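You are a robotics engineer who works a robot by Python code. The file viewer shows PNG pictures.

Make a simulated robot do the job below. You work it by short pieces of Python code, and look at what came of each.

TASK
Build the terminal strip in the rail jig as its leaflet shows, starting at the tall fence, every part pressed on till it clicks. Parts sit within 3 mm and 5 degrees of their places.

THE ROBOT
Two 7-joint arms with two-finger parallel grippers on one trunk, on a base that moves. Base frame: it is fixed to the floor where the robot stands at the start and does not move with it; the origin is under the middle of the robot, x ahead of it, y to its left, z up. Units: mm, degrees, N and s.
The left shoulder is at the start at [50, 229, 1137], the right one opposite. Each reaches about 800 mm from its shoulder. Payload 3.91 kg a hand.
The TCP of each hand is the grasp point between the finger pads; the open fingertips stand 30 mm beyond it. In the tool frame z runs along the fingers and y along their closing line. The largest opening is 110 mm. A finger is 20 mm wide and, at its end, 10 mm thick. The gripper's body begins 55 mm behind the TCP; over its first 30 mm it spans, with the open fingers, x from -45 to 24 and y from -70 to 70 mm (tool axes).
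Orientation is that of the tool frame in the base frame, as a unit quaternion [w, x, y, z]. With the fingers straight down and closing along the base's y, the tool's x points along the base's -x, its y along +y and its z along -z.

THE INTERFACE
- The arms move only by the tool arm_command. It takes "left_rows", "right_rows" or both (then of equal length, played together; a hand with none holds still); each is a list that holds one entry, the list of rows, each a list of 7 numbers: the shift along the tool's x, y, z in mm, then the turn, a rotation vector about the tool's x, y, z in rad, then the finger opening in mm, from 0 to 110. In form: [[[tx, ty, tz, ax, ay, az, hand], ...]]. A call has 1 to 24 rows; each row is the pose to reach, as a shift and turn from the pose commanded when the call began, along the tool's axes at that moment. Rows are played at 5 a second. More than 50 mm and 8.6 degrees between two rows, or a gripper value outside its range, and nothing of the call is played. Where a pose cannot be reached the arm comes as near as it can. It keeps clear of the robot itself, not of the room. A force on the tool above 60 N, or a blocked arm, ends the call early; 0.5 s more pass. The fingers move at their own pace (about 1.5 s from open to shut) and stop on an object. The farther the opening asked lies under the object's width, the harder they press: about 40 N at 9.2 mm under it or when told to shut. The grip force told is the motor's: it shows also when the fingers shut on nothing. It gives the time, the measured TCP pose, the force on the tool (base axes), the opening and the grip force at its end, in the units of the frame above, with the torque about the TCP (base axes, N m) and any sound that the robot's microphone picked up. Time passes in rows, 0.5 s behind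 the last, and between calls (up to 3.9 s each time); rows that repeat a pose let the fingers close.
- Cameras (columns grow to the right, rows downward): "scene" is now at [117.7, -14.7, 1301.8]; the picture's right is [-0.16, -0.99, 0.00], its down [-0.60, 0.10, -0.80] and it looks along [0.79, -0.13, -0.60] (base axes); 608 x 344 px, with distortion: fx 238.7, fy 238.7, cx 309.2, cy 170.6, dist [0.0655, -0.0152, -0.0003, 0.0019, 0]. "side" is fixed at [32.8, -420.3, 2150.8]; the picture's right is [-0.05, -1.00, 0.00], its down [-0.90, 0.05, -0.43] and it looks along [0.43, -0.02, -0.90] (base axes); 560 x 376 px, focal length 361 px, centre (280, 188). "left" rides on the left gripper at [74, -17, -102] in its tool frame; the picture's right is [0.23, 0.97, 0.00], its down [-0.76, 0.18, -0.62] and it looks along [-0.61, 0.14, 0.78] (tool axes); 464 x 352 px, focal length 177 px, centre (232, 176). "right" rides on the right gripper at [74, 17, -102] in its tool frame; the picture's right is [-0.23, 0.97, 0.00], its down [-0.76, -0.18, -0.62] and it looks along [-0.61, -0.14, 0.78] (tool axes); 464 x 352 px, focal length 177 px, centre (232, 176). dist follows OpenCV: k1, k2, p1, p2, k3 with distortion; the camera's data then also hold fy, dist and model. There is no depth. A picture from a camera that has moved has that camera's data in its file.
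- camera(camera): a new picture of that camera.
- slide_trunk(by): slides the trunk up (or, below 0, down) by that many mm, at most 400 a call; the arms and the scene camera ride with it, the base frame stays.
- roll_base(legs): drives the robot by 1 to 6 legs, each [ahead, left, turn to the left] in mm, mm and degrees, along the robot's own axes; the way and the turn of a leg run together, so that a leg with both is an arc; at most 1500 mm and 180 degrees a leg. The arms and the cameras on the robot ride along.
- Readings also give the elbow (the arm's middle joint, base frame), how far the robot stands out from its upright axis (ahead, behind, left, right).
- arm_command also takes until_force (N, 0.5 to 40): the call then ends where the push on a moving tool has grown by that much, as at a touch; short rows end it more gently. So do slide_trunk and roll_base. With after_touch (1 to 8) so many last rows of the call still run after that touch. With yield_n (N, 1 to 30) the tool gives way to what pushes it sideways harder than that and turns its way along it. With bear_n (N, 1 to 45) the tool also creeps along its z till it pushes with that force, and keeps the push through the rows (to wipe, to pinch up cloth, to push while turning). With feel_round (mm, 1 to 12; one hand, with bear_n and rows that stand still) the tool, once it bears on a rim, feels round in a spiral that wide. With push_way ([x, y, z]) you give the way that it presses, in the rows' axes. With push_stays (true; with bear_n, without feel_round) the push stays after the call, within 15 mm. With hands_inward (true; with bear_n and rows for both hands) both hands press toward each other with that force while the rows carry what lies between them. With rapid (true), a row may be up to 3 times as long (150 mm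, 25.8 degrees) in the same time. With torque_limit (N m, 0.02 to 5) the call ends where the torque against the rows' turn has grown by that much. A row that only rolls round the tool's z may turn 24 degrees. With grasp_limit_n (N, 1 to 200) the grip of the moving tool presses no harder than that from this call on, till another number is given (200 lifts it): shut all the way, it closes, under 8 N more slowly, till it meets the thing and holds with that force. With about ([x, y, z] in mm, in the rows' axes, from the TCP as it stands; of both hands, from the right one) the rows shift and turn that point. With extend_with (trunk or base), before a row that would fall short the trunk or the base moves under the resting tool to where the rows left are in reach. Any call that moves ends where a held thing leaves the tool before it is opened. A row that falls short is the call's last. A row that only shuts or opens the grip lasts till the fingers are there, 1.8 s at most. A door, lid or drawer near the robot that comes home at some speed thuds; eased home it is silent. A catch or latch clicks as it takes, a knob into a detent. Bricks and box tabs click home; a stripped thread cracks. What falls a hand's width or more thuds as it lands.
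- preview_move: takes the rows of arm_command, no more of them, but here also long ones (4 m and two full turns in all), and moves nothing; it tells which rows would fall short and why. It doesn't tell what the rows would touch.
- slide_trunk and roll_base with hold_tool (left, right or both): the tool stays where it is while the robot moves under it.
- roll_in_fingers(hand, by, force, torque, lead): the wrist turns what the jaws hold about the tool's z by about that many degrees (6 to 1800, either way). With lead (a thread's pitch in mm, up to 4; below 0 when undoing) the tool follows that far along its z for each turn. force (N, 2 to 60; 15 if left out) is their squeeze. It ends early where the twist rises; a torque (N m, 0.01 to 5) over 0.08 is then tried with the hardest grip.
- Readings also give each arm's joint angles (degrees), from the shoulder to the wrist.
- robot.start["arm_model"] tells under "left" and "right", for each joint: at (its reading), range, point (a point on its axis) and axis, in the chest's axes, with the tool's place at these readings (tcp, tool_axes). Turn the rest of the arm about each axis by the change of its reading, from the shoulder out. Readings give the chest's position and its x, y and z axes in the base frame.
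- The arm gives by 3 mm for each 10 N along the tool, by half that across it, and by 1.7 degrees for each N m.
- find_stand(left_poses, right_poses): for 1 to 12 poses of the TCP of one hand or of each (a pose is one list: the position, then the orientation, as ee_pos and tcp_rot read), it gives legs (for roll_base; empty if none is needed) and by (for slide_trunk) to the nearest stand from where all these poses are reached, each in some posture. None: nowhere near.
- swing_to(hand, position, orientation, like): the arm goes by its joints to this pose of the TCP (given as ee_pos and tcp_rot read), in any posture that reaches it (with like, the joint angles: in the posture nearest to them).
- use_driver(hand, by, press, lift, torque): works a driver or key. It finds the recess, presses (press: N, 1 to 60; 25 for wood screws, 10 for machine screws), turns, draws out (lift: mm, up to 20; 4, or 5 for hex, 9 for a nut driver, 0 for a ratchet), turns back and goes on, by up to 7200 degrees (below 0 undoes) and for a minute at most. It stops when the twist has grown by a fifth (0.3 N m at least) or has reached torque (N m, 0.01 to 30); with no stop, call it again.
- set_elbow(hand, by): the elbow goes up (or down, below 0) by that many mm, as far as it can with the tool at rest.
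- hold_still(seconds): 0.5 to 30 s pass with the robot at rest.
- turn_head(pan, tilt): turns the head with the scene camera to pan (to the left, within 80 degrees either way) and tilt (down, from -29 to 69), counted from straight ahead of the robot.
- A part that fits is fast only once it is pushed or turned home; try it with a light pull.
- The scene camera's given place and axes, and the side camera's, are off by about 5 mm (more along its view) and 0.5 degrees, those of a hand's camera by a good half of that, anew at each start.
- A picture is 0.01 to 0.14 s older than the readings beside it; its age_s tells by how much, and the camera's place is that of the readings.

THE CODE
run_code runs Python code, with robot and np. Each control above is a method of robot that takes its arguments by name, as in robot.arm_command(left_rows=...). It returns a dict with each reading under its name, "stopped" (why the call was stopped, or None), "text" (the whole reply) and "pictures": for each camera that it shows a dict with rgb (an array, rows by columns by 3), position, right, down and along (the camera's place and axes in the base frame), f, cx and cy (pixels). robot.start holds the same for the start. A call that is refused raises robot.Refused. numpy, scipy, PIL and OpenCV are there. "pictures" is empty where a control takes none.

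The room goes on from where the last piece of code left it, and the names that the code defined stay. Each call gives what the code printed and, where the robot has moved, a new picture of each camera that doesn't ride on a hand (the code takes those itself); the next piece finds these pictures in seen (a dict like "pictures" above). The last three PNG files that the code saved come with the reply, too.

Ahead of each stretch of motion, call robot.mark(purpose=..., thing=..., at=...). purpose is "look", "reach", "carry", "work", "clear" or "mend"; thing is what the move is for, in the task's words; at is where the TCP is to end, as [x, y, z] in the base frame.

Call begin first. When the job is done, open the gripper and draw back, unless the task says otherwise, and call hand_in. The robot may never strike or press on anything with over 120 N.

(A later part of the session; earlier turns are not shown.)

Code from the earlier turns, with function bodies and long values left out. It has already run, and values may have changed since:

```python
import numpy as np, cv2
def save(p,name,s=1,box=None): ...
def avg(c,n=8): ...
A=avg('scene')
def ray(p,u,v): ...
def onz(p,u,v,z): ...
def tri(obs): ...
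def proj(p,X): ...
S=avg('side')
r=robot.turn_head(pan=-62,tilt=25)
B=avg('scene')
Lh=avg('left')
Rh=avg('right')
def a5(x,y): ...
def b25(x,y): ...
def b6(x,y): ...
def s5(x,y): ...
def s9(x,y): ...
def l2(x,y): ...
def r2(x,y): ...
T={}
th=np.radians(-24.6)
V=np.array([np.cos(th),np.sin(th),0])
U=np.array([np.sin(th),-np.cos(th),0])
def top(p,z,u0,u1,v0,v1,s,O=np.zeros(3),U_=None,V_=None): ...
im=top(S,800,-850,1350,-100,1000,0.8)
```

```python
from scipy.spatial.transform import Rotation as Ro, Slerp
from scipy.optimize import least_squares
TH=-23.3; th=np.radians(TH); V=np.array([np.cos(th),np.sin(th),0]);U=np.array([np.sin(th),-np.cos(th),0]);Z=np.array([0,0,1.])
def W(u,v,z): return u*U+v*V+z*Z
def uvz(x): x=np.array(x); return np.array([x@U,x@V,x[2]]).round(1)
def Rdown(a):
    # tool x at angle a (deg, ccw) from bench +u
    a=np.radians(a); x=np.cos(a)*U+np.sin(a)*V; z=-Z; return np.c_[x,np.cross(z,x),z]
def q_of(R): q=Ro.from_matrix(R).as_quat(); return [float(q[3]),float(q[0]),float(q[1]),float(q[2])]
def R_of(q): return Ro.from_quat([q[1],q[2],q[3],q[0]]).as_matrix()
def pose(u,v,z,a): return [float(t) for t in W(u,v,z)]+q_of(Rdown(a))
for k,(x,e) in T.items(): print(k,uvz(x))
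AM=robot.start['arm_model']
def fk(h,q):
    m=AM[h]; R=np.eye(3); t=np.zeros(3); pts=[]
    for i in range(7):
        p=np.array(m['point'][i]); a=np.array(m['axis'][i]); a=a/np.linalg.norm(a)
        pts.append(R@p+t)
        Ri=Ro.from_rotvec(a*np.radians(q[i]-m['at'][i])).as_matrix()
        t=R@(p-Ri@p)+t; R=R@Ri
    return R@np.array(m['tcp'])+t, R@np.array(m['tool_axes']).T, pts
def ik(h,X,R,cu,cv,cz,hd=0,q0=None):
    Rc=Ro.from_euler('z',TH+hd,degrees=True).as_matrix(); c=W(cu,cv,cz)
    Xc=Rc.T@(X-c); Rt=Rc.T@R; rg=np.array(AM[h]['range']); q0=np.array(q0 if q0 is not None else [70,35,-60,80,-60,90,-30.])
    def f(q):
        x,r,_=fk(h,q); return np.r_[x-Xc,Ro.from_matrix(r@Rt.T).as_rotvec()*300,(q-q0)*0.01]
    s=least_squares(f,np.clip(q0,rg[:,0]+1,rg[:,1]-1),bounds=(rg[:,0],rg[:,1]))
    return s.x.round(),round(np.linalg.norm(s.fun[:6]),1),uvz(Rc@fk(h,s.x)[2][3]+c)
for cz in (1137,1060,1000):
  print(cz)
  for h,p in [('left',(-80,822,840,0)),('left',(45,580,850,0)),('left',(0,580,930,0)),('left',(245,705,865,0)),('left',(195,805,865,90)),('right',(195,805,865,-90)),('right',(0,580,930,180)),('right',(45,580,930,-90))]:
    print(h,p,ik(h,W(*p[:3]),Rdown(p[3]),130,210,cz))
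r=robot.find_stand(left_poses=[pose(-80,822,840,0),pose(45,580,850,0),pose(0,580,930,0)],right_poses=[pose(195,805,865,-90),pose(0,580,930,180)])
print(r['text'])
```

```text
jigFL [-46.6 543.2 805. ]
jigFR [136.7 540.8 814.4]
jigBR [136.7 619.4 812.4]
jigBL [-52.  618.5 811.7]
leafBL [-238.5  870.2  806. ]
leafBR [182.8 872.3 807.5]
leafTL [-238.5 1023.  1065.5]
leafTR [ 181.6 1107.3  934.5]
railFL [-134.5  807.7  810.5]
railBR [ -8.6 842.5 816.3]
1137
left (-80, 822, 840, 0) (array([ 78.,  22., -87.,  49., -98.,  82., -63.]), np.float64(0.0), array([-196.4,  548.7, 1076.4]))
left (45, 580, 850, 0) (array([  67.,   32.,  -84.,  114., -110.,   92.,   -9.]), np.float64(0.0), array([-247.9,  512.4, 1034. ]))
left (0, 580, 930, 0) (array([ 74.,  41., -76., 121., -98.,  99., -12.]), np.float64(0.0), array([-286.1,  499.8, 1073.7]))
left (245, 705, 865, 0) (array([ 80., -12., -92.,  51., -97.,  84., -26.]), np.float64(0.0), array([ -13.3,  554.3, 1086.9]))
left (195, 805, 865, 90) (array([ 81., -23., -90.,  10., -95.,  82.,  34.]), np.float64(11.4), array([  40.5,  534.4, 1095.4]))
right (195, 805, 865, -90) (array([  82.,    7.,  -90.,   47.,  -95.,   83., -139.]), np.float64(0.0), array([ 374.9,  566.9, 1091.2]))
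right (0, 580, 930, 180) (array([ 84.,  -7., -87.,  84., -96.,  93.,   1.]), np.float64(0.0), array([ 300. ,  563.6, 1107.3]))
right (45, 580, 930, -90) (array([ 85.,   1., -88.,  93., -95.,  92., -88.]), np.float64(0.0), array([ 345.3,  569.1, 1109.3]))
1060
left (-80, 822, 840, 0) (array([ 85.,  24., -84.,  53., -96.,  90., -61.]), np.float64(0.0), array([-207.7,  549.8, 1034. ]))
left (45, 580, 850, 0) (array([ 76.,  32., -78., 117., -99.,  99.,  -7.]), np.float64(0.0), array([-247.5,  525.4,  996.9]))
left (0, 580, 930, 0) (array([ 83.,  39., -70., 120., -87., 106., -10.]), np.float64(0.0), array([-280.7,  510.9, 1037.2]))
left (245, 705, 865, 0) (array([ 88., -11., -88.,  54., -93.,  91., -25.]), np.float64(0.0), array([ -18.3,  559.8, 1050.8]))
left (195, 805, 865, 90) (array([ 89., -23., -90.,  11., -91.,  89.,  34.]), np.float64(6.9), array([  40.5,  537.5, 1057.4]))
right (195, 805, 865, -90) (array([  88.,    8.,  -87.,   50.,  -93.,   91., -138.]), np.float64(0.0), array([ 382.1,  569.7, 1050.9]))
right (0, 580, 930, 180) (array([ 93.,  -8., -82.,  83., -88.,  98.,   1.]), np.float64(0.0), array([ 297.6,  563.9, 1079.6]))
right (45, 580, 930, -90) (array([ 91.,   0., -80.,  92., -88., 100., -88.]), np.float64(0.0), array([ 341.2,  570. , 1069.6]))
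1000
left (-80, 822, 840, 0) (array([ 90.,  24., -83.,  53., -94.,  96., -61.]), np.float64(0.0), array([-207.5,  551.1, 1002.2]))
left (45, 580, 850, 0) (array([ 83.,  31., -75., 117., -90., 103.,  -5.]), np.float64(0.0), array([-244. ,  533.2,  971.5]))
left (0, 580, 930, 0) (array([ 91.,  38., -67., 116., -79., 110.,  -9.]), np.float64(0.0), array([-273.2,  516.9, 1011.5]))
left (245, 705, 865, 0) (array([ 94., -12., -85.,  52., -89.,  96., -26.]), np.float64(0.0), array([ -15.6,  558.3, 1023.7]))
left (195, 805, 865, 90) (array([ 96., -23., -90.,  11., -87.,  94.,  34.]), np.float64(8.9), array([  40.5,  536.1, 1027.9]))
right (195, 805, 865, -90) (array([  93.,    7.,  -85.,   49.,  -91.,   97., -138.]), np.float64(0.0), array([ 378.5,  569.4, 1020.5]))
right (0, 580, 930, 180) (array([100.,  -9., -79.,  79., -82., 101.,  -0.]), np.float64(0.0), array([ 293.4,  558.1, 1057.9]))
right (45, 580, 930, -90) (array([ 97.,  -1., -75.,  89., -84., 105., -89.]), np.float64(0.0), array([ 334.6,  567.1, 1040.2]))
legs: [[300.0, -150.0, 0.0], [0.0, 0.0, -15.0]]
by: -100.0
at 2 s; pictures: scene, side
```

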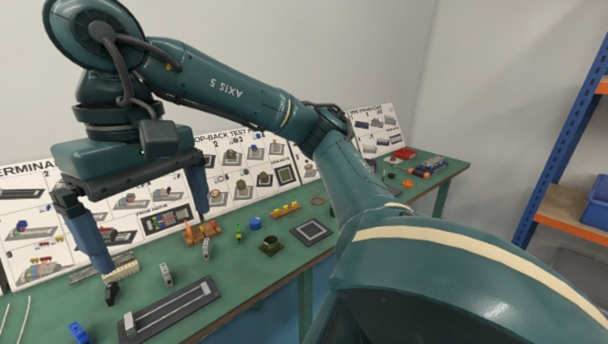

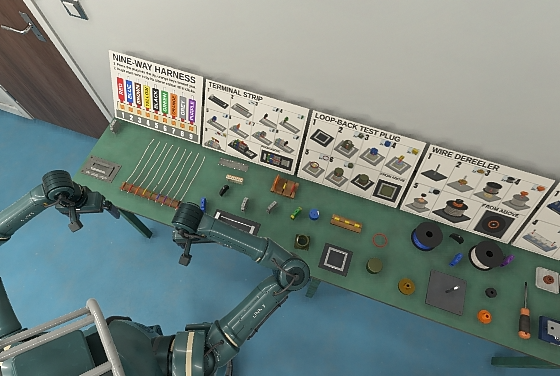

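```python
ST={}
def upd(r):
    for k,v in r.items():
        if k not in('pictures',): ST[k]=v
    return r
upd(robot.start)
def leg_to(u,v,hd=0,frm=None):
    x,y,h=frm if frm is not None else ST['robot x, y, heading']; d=W(u,v,0)[:2]-[x,y]; t=TH+hd-h
    a=-np.radians(h+t/2); k=1/np.sinc(np.radians(t)/2/np.pi)
    return [float(k*(np.cos(a)*d[0]-np.sin(a)*d[1])),float(k*(np.sin(a)*d[0]+np.cos(a)*d[1])),float(t)]
for h,p in [('left',(-72,825,840,0)),('left',(0,580,930,0)),('left',(205,805,865,90)),('left',(205,805,865,-90)),('left',(205,805,920,90)),('left',(-125,625,900,20)),('right',(0,580,930,180)),('right',(0,580,860,180))]:
    print(h,p,ik(h,W(*p[:3]),Rdown(p[3]),160,245,1050))
robot.mark(purpose="reach",thing="rail",at=list(W(-72,825,900)))
r=upd(robot.roll_base(legs=[leg_to(160,245)])); print(r['text'])
r=upd(robot.slide_trunk(by=-85))
r=upd(robot.turn_head(pan=15,tilt=42)); print(r['text'])
print(uvz(list(ST['robot x, y, heading'][:2])+[0]))
A2=avg('scene'); save(A2,'a.png',2.5)
```

```text
left (-72, 825, 840, 0) (array([ 83.,  33., -81.,  67., -97.,  92., -56.]), np.float64(0.0), array([-221.3,  564.2, 1020.9]))
left (0, 580, 930, 0) (array([ 82.,  46., -66., 128., -83., 107.,  -8.]), np.float64(0.0), array([-280.2,  521.7, 1027.8]))
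left (205, 805, 865, 90) (array([ 89.,  -6., -86.,  45., -93.,  92.,  51.]), np.float64(0.0), array([ -15.8,  601. , 1046.1]))
left (205, 805, 865, -90) (array([  90.,   -6.,  -88.,   45.,  -92.,   91., -129.]), np.float64(0.0), array([ -15.9,  601.1, 1048.5]))
left (205, 805, 920, 90) (array([ 95.,  -7., -85.,  43., -90.,  96.,  50.]), np.float64(0.0), array([ -11.7,  599.1, 1076.9]))
left (-125, 625, 900, 20) (array([ 74.,  66., -63., 121., -90., 104., -17.]), np.float64(0.0), array([-345.5,  433.2, 1019.1]))
right (0, 580, 930, 180) (array([ 95., -13., -82.,  82., -86.,  97.,   6.]), np.float64(0.0), array([ 297.9,  590.5, 1080. ]))
right (0, 580, 860, 180) (array([ 87., -13., -87.,  83., -94.,  93.,   6.]), np.float64(0.0), array([ 300. ,  592.2, 1033.3]))
time: 4.3
left_ee_pos: [621.6, -326.9, 1146.3]
left_tcp_rot: [0.0, 0.201, 0.98, -0.001]
left_contact_force: [0.0, 0.4, -0.5]
left_wrist_torque: [-0.03, -0.01, -0.05]
left_grip_width: 110.2
left_grasp_force: 0.1
left_joint angles: [107.6, 26.5, -77.7, 87.2, -74.3, 110.3, -114.7]
left_elbow: [592.1, -46.2, 1226.0]
right_ee_pos: [401.2, -583.1, 1141.0]
right_tcp_rot: [-0.001, 0.201, 0.98, 0.0]
right_contact_force: [0.1, -0.1, 1.2]
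right_wrist_torque: [0.0, -0.01, 0.01]
right_grip_width: 109.9
right_grasp_force: 0.0
right_joint angles: [105.0, 52.8, -68.6, 115.2, -65.7, 115.2, -110.4]
right_elbow: [202.4, -766.4, 1196.0]
trunk travel left (down, up): [-357.0, 146.0]
robot x, y, heading: [162.8, -240.6, -23.1]
stands out: [501.0, 295.0, 417.0, 533.0]
chest position: [161.2, -242.2, 1137.1]
chest axes: [[0.9192, -0.3939, -0.0001], [0.3939, 0.9192, 0.0002], [0.0001, -0.0002, 1.0]]
head pan, tilt: [-62.0, 25.0]
time: 7.8
left_ee_pos: [621.7, -326.3, 1061.7]
left_tcp_rot: [0.0, 0.201, 0.98, -0.001]
left_contact_force: [-0.3, -0.3, -0.9]
left_wrist_torque: [0.03, -0.01, 0.02]
left_grip_width: 110.2
left_grasp_force: 0.1
left_joint angles: [107.5, 26.5, -77.6, 87.2, -74.4, 110.4, -114.7]
left_elbow: [595.5, -50.2, 1139.3]
right_ee_pos: [400.7, -583.5, 1057.2]
right_tcp_rot: [-0.001, 0.201, 0.98, 0.0]
right_contact_force: [-0.7, -0.2, 0.1]
right_wrist_torque: [0.01, -0.01, 0.0]
right_grip_width: 109.9
right_grasp_force: 0.0
right_joint angles: [105.2, 52.9, -68.9, 115.2, -65.6, 115.0, -110.4]
right_elbow: [200.0, -766.2, 1110.4]
trunk travel left (down, up): [-272.0, 231.0]
robot x, y, heading: [163.0, -240.9, -23.1]
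stands out: [501.0, 295.0, 417.0, 533.0]
chest position: [163.4, -243.0, 1051.9]
chest axes: [[0.9191, -0.394, 0.0], [0.394, 0.9191, 0.0], [0.0, 0.0, 1.0]]
head pan, tilt: [14.8, 41.9]
[156.8 245.    0. ]
at 8 s; pictures: scene, side, a.png
```

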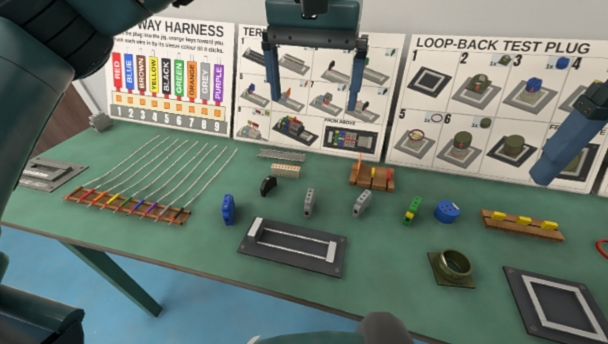

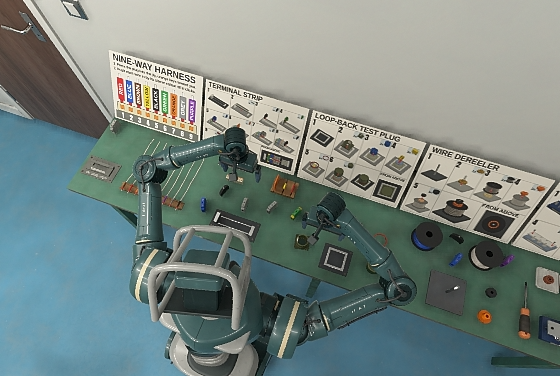

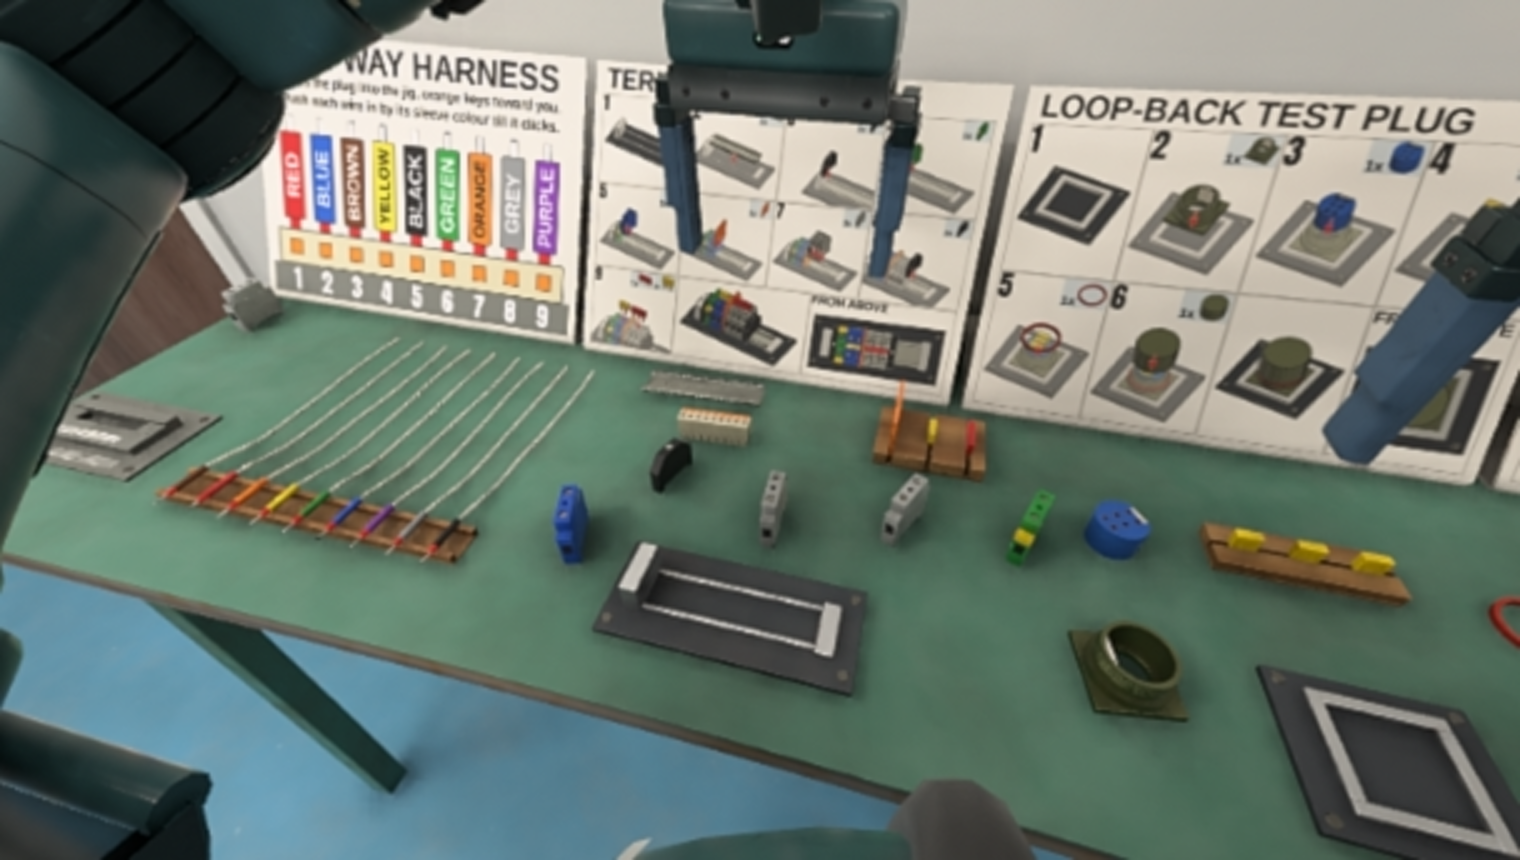

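```python
L2=avg('left');R2=avg('right');S2=avg('side')
save(L2,'l.png',3,(0,0,464,240)); save(R2,'r.png',3,(0,0,464,260)); save(A2,'a.png',6,(210,100,440,290))
```

```text
at 8 s; pictures: l.png, r.png, a.png
```

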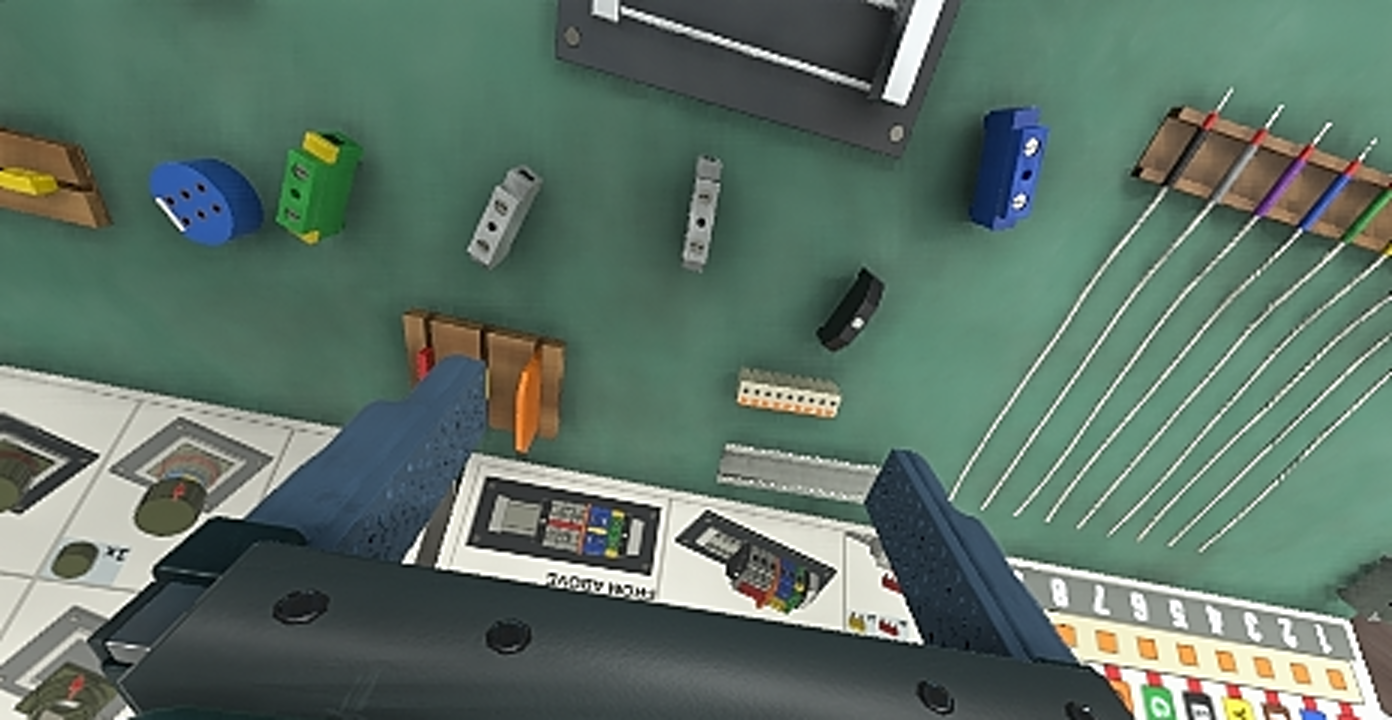

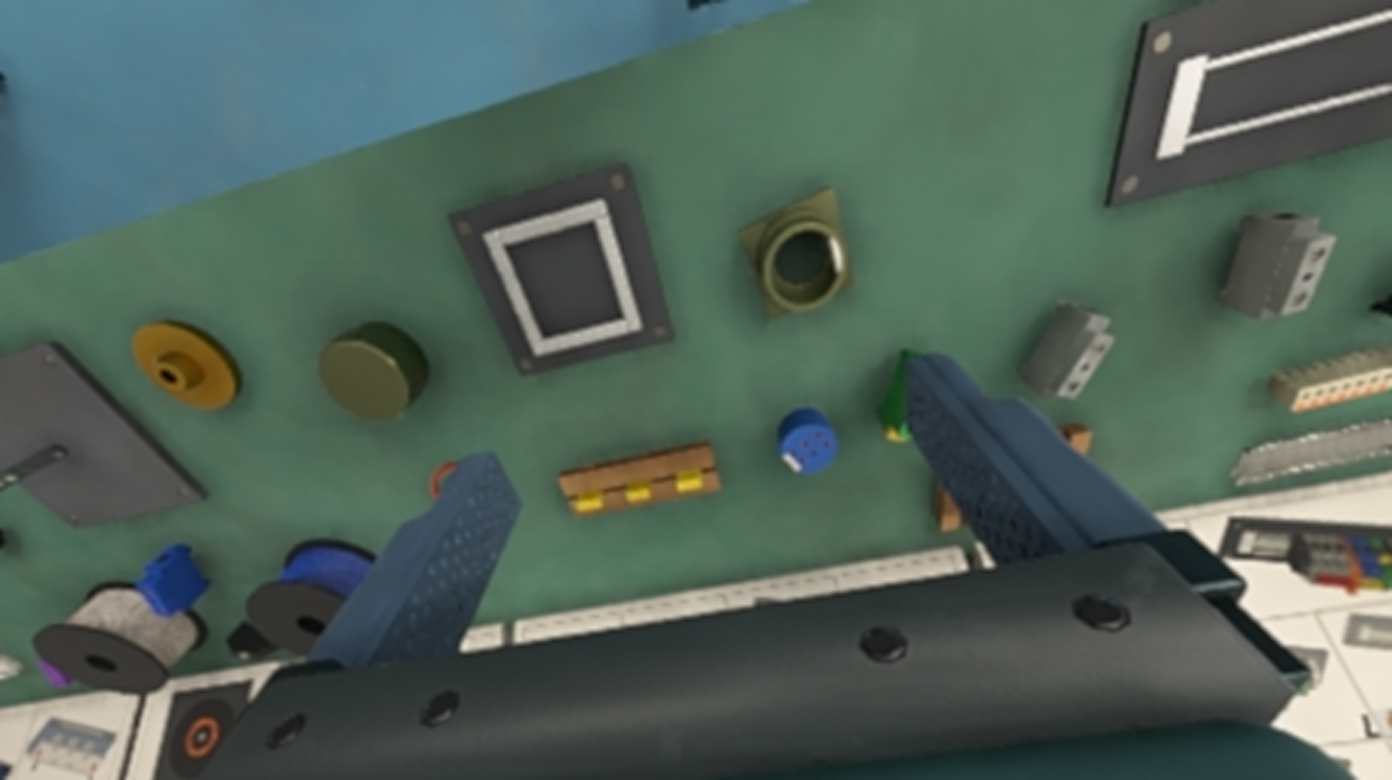

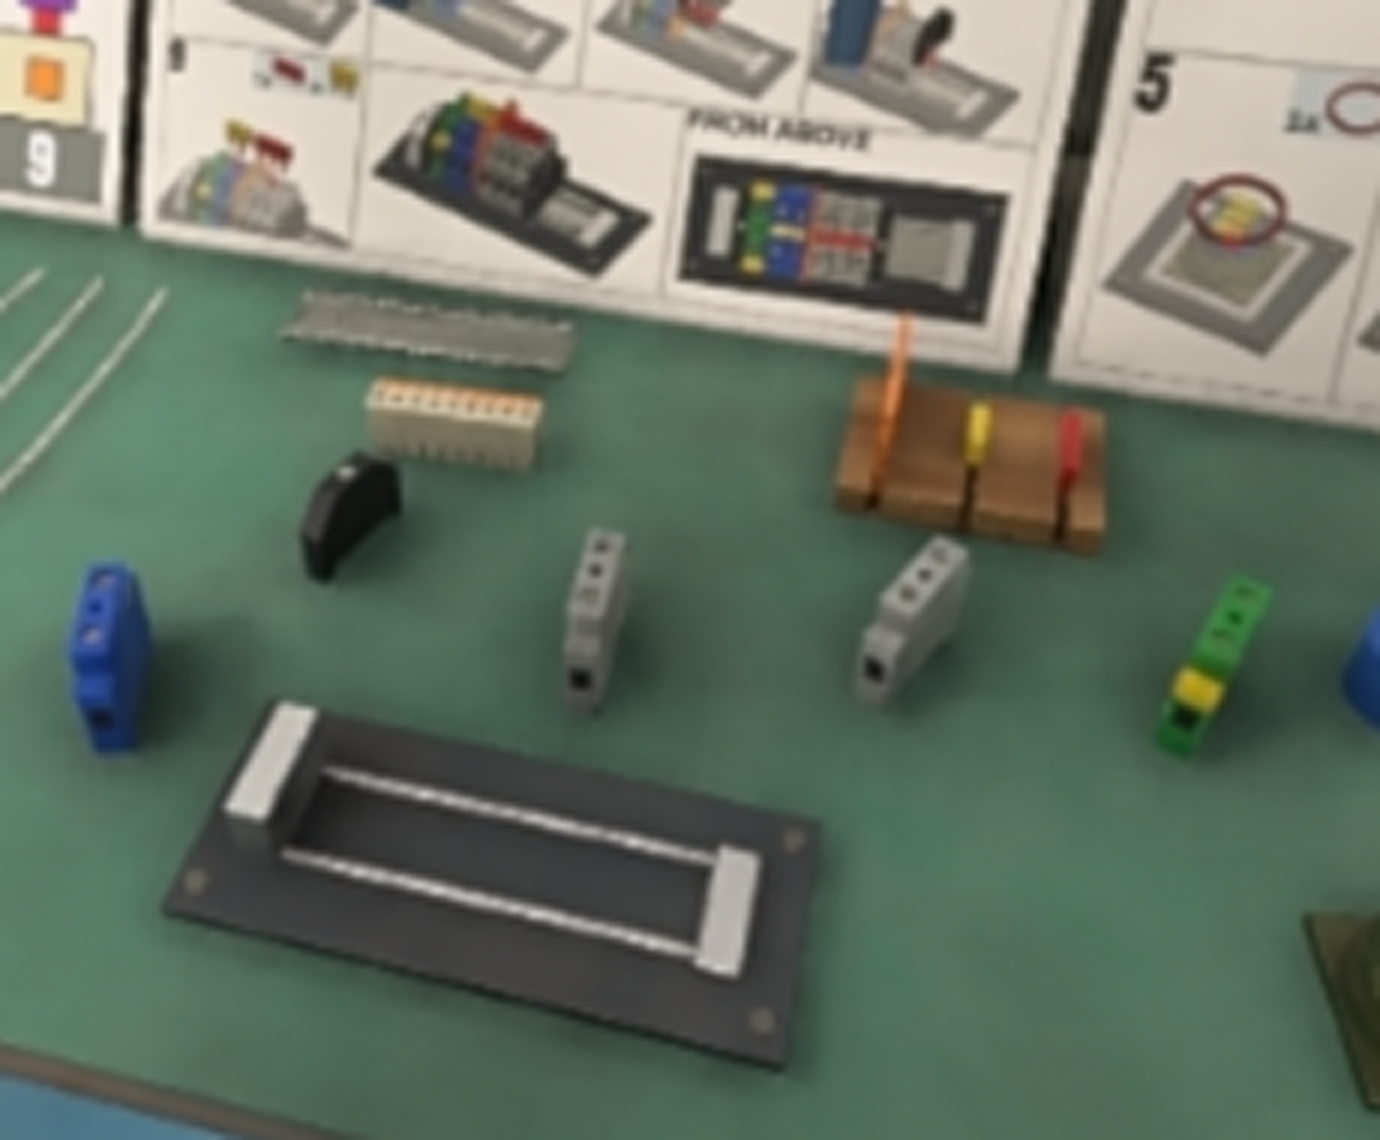

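```python
for p,c in [(A,'scene'),(B,'scene'),(A2,'scene'),(S,'side'),(S2,'side'),(Lh,'left'),(L2,'left'),(Rh,'right'),(R2,'right')]: p['cam']=c
CAL={c:np.zeros(6) for c in ['scene','side','left','right']}
def cor(p,cal=None):
    c=(cal or CAL)[p['cam']]; M=np.c_[p['right'],p['down'],p['along']]
    q=dict(p); M2=M@Ro.from_rotvec(np.radians(c[3:])).as_matrix()
    q['position']=np.array(p['position'])+M@c[:3]; q['right'],q['down'],q['along']=M2.T; return q
def avg(c,n=5):
    ps=[robot.camera(camera=c)['pictures'][c] for i in range(n)]
    p=dict(ps[-1]); p['rgb']=np.mean([q['rgb'].astype(float) for q in ps],0).round().astype(np.uint8); p['cam']=c; return p
def px(p,s,ox=0,oy=0): return lambda x,y:(p,ox+(x+.5)/s-.5,oy+(y+.5)/s-.5)
a6=px(A2,6,210,100); l3=px(L2,3); r3=px(R2,3)
OB={
'sBR':[a6(793,839),l3(572,36),r3(1129,185),a5(563,782)],
'sFR':[a6(762,1020),r3(1162,41),a5(575,872)],
'sFL':[a6(195,880),a5(224,805),l2(198,160)],
'sBL':[l3(897,133),a5(238,727)],
'g1':[a6(596,570),l3(701,222),r3(1309,270)],
'g2':[a6(924,574),l3(492,227),r3(1086,363)],
'gr':[a6(1236,618),l3(296,193)],
'bl':[a6(94,608),l3(1026,175)],
'bk':[a6(345,470),l3(858,322)],
'lowBR':[a6(759,853),l3(594,14),r3(1157,159)],
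'lowFR':[a6(739,975),r3(1180,62)],
'tallBL':[a6(281,702),l3(904,106),a5(256,709)],
'tallFL':[a6(226,808),a5(249,762),l2(169,164)],
'railBR':[a6(574,323),l3(716,482),r3(1236,485)],
'railFR':[a6(566,364),l3(723,444),r3(1247,448)],
'railFL':[a6(280,332),b6(416,803)],
'rackFL':[a6(838,486),l3(566,347),r3(1092,431)],
'leafBR':[a6(1018,370),l3(470,453),a5(615,530),b6(1203,432)],
}
def bundle(OB,extra=None,verbose=True):
    names=list(OB); cams=['scene','left','right','side']
    X0=np.array([tri([(cor(p),u,v) for p,u,v in OB[n]])[0] for n in names])
    def f(x):
        cal={c:x[6*i:6*i+6] for i,c in enumerate(cams)}; X=x[24:].reshape(-1,3); res=[]
        cache={}
        for n,Xi in zip(names,X):
            for p,u,v in OB[n]:
                if id(p) not in cache: cache[id(p)]=cor(p,cal)
                res+=list((proj(cache[id(p)],Xi)[0]-[u,v])/0.5)
        for c in cams:
            k=1 if c in('scene','side') else .55
            res+=list(cal[c]/(k*np.array([3,3,5,.3,.3,.3])))
        if extra: res+=extra(cal,dict(zip(names,X)))
        return np.array(res)
    s=least_squares(f,np.r_[np.concatenate([CAL[c] for c in cams]),X0.ravel()],loss='soft_l1')
    for i,c in enumerate(cams): CAL[c]=s.x[6*i:6*i+6]; print(c,CAL[c].round(2))
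    X=dict(zip(names,s.x[24:].reshape(-1,3)))
    if verbose:
      for n in names: print(n,uvz(X[n]),[float(np.linalg.norm(proj(cor(p),X[n])[0]-[u,v]).round(1)) for p,u,v in OB[n]])
    return X
LM=bundle(OB)
```

```text
scene [ 0.4   6.58  4.68  0.34  0.36 -0.16]
left [ 3.35  0.5   0.44 -0.09  0.04  0.02]
right [-0.24  1.57  2.43 -0.03 -0.07  0.09]
side [-0.  0.  0. -0.  0.  0.]
sBR [134.2 615.6 806.8] [0.2, 0.2, 0.4, 0.2]
sFR [134.  555.4 806.7] [0.4, 0.2, 0.3]
sFL [-41.7 557.6 801.7] [0.3, 0.6, 0.2]
sBL [-39.5 613.8 806.8] [0.0, 0.1]
g1 [ 54.9 672.1 847.9] [0.1, 0.7, 1.3]
g2 [160.9 699.9 847.1] [0.1, 0.5, 0.8]
gr [258.7 708.2 846.1] [0.1, 0.1]
bl [-98.5 615.9 845.6] [0.1, 0.1]
bk [-48.4 703.4 839.8] [0.0, 0.0]
lowBR [124.5 605.6 809.9] [0.1, 0.3, 0.3]
lowFR [125.7 565.3 810.6] [0.0, 0.0]
tallBL [-30.3 604.3 832.8] [0.3, 0.1, 0.3]
tallFL [-30.5 565.5 830.7] [0.5, 0.2, 0.3]
railBR [ -2.1 854.  806.7] [0.5, 0.4, 0.3]
railFR [  2.7 819.1 807.7] [0.7, 0.2, 0.3]
railFL [-127.6  811.4  806.5] [0.0, 0.0]
rackFL [125.2 770.  813.9] [0.7, 0.8, 0.7]
leafBR [191.7 874.6 803. ] [0.2, 0.0, 0.3, 0.8]
at 8 s; pictures: none, as the robot has not moved
```

```python
CMD={}; OPEN={'left':110.,'right':110.}
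def meas(h): return np.array(ST[h+'_ee_pos'],float),R_of(ST[h+'_tcp_rot'])
def cur(h): return CMD[h] if h in CMD else meas(h)
def ang(R): return float(np.degrees(np.arctan2(R[:,0]@V,R[:,0]@U)))
def rep(h,r=None):
    X,R=meas(h); F=np.array(ST[h+'_contact_force']); Tq=np.array(ST[h+'_wrist_torque'])
    print(h,'t',ST['time'],'uvz',uvz(X),'a',round(ang(R),1),'tilt',np.degrees([R[:,2]@U,R[:,2]@V]).round(1),'F',uvz(F),'T',np.round([Tq@U,Tq@V,Tq[2]],2),'w',ST[h+'_grip_width'],'g',ST[h+'_grasp_force'])
    if r is not None:
        known=set(robot.start.keys())
        if r['stopped']: print('  STOPPED:',r['stopped'])
        for l in r['text'].split('\n'):
            if l.split(':')[0] not in known: print('  |',l)
def path(h,pts,op=None,vmax=42,amax=7.5,nmin=2,ease=True,opspan=(0,1)):
    # pts: list of (X,R); corners are rounded; returns list of (X,R,opening)
    X0,R0=cur(h); Xs=np.array([X0]+[p[0] for p in pts]); Rs=Ro.from_matrix(np.array([R0]+[p[1] for p in pts]))
    d=[max(np.linalg.norm(Xs[i+1]-Xs[i])/vmax,np.degrees((Rs[i+1]*Rs[i].inv()).magnitude())/amax,1e-3) for i in range(len(pts))]
    s=np.r_[0,np.cumsum(d)]; n=max(nmin,int(np.ceil(s[-1]+(1.2 if ease else 0))))
    w=np.ones(n)
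    if ease and n>=3: w[0]=.45; w[-1]=.35
    t=np.clip(np.cumsum(w)/w.sum()*s[-1],0,s[-1]); sl=Slerp(s,Rs); o0=OPEN[h]; op=o0 if op is None else op
    f=lambda a:np.array([np.interp(a,s,Xs[:,k]) for k in range(3)])
    out=[]
    for a in t:
        e=min(.35,a,s[-1]-a); fr=np.clip((a/s[-1]-opspan[0])/(opspan[1]-opspan[0]),0,1)
        out.append(((f(a-e)+f(a)+f(a+e))/3,sl(a).as_matrix(),o0+(op-o0)*fr))
    return out
def torows(h,ps):
    X0,R0=cur(h); return [[float(t) for t in np.r_[R0.T@(X-X0),Ro.from_matrix(R0.T@R).as_rotvec(),o]] for X,R,o in ps]
def play(PS,quiet=False,**kw):
    n=max(len(p) for p in PS.values()); PS={h:p+[p[-1]]*(n-len(p)) for h,p in PS.items()}
    for i in range(0,n,24):
        r=upd(robot.arm_command(**{h+'_rows':[torows(h,p[i:i+24])] for h,p in PS.items()},**kw))
        for h,p in PS.items():
            e=p[i:i+24][-1]; OPEN[h]=e[2]
            if r['stopped'] or any(k in kw for k in('bear_n','yield_n')): CMD.pop(h,None)
            else: CMD[h]=(e[0],e[1])
        if r['stopped']: break
    if not quiet or r['stopped']:
        for h in PS: rep(h,r)
    return r
def PP(u,v,z,a): return (W(u,v,z),Rdown(a))
def go(h,pts,op=None,vmax=42,amax=7.5,nmin=2,ease=True,opspan=(0,.6),**kw):
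    return play({h:path(h,[PP(*p) if len(p)==4 else p for p in pts],op,vmax,amax,nmin,ease,opspan)},**kw)
def grip(h,op,**kw):
    X,R=cur(h); return play({h:[(X,R,op)]},**kw)
def mark(purpose,thing,u,v,z): robot.mark(purpose=purpose,thing=thing,at=[float(t) for t in W(u,v,z)])
mark('reach','rail',-65,833,835)
r=go('left',[(-65,830,890,3.4)],op=54)
L3=avg('left'); save(L3,'l.png',3,(0,0,464,240)); A3=avg('scene'); save(A3,'a.png',7,(225,15,415,170))
```

```text
left t 11.1 uvz [-65.4 829.9 890.2] a 3.3 tilt [-0.  -0.3] F [ 0.3  0.3 -0.1] T [0.01 0.03 0.01] w 53.0 g 0.0
  | left joints allow a turn about the tool's z of: [110.0, -230.0]
at 11 s; pictures: scene, side, l.png, a.png
```

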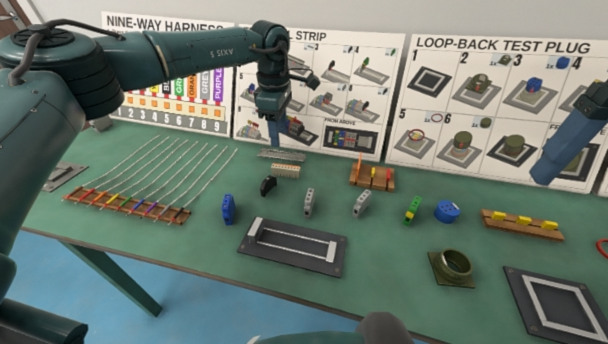

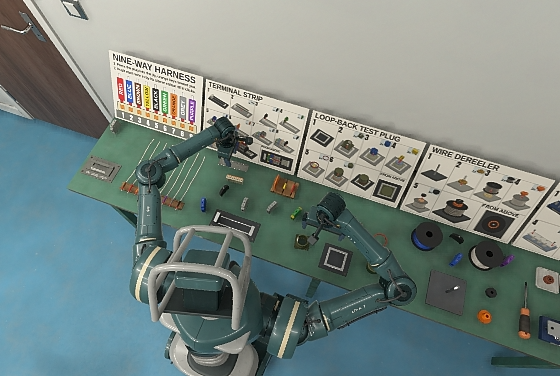

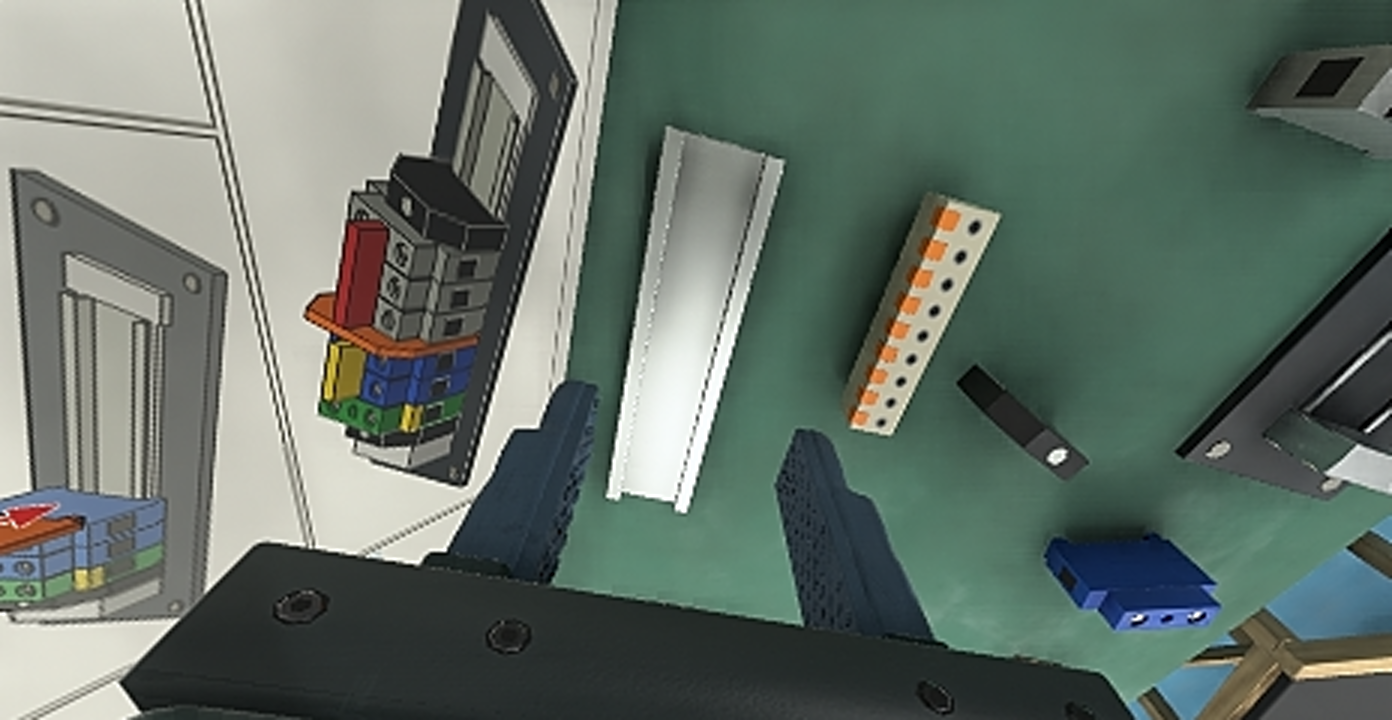

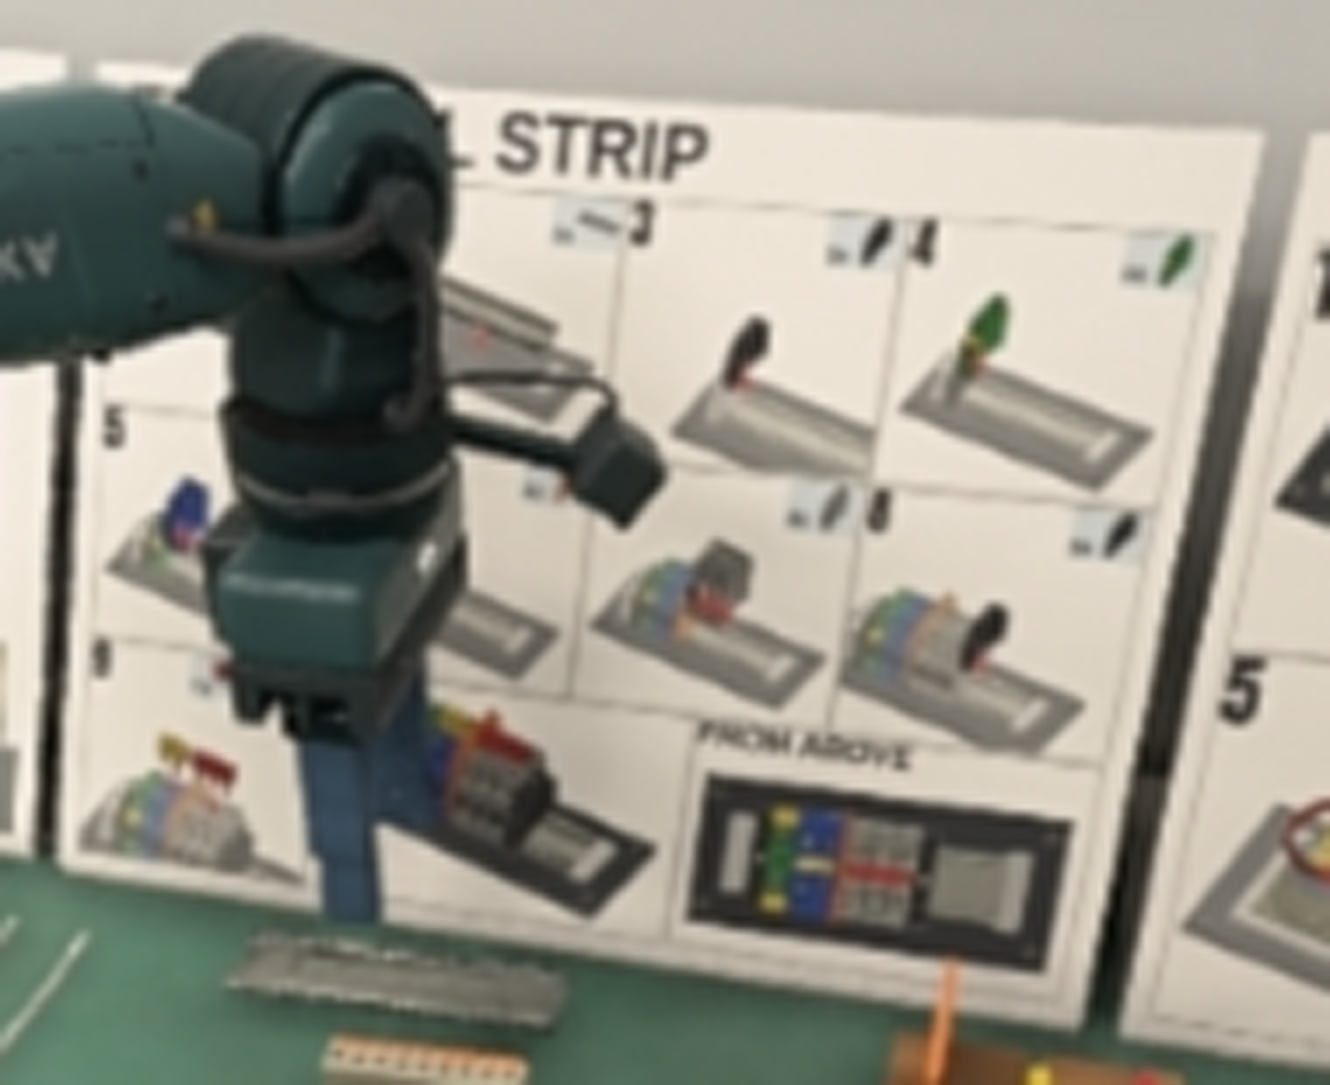

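```python
save(L3,'l.png',7,(160,30,340,200)); save(L3,'b.png',7,(310,0,464,220)); save(np.rot90(L3['rgb'][0:220,0:210],-1),'c.png',5)
```

```text
at 11 s; pictures: l.png, b.png, c.png
```

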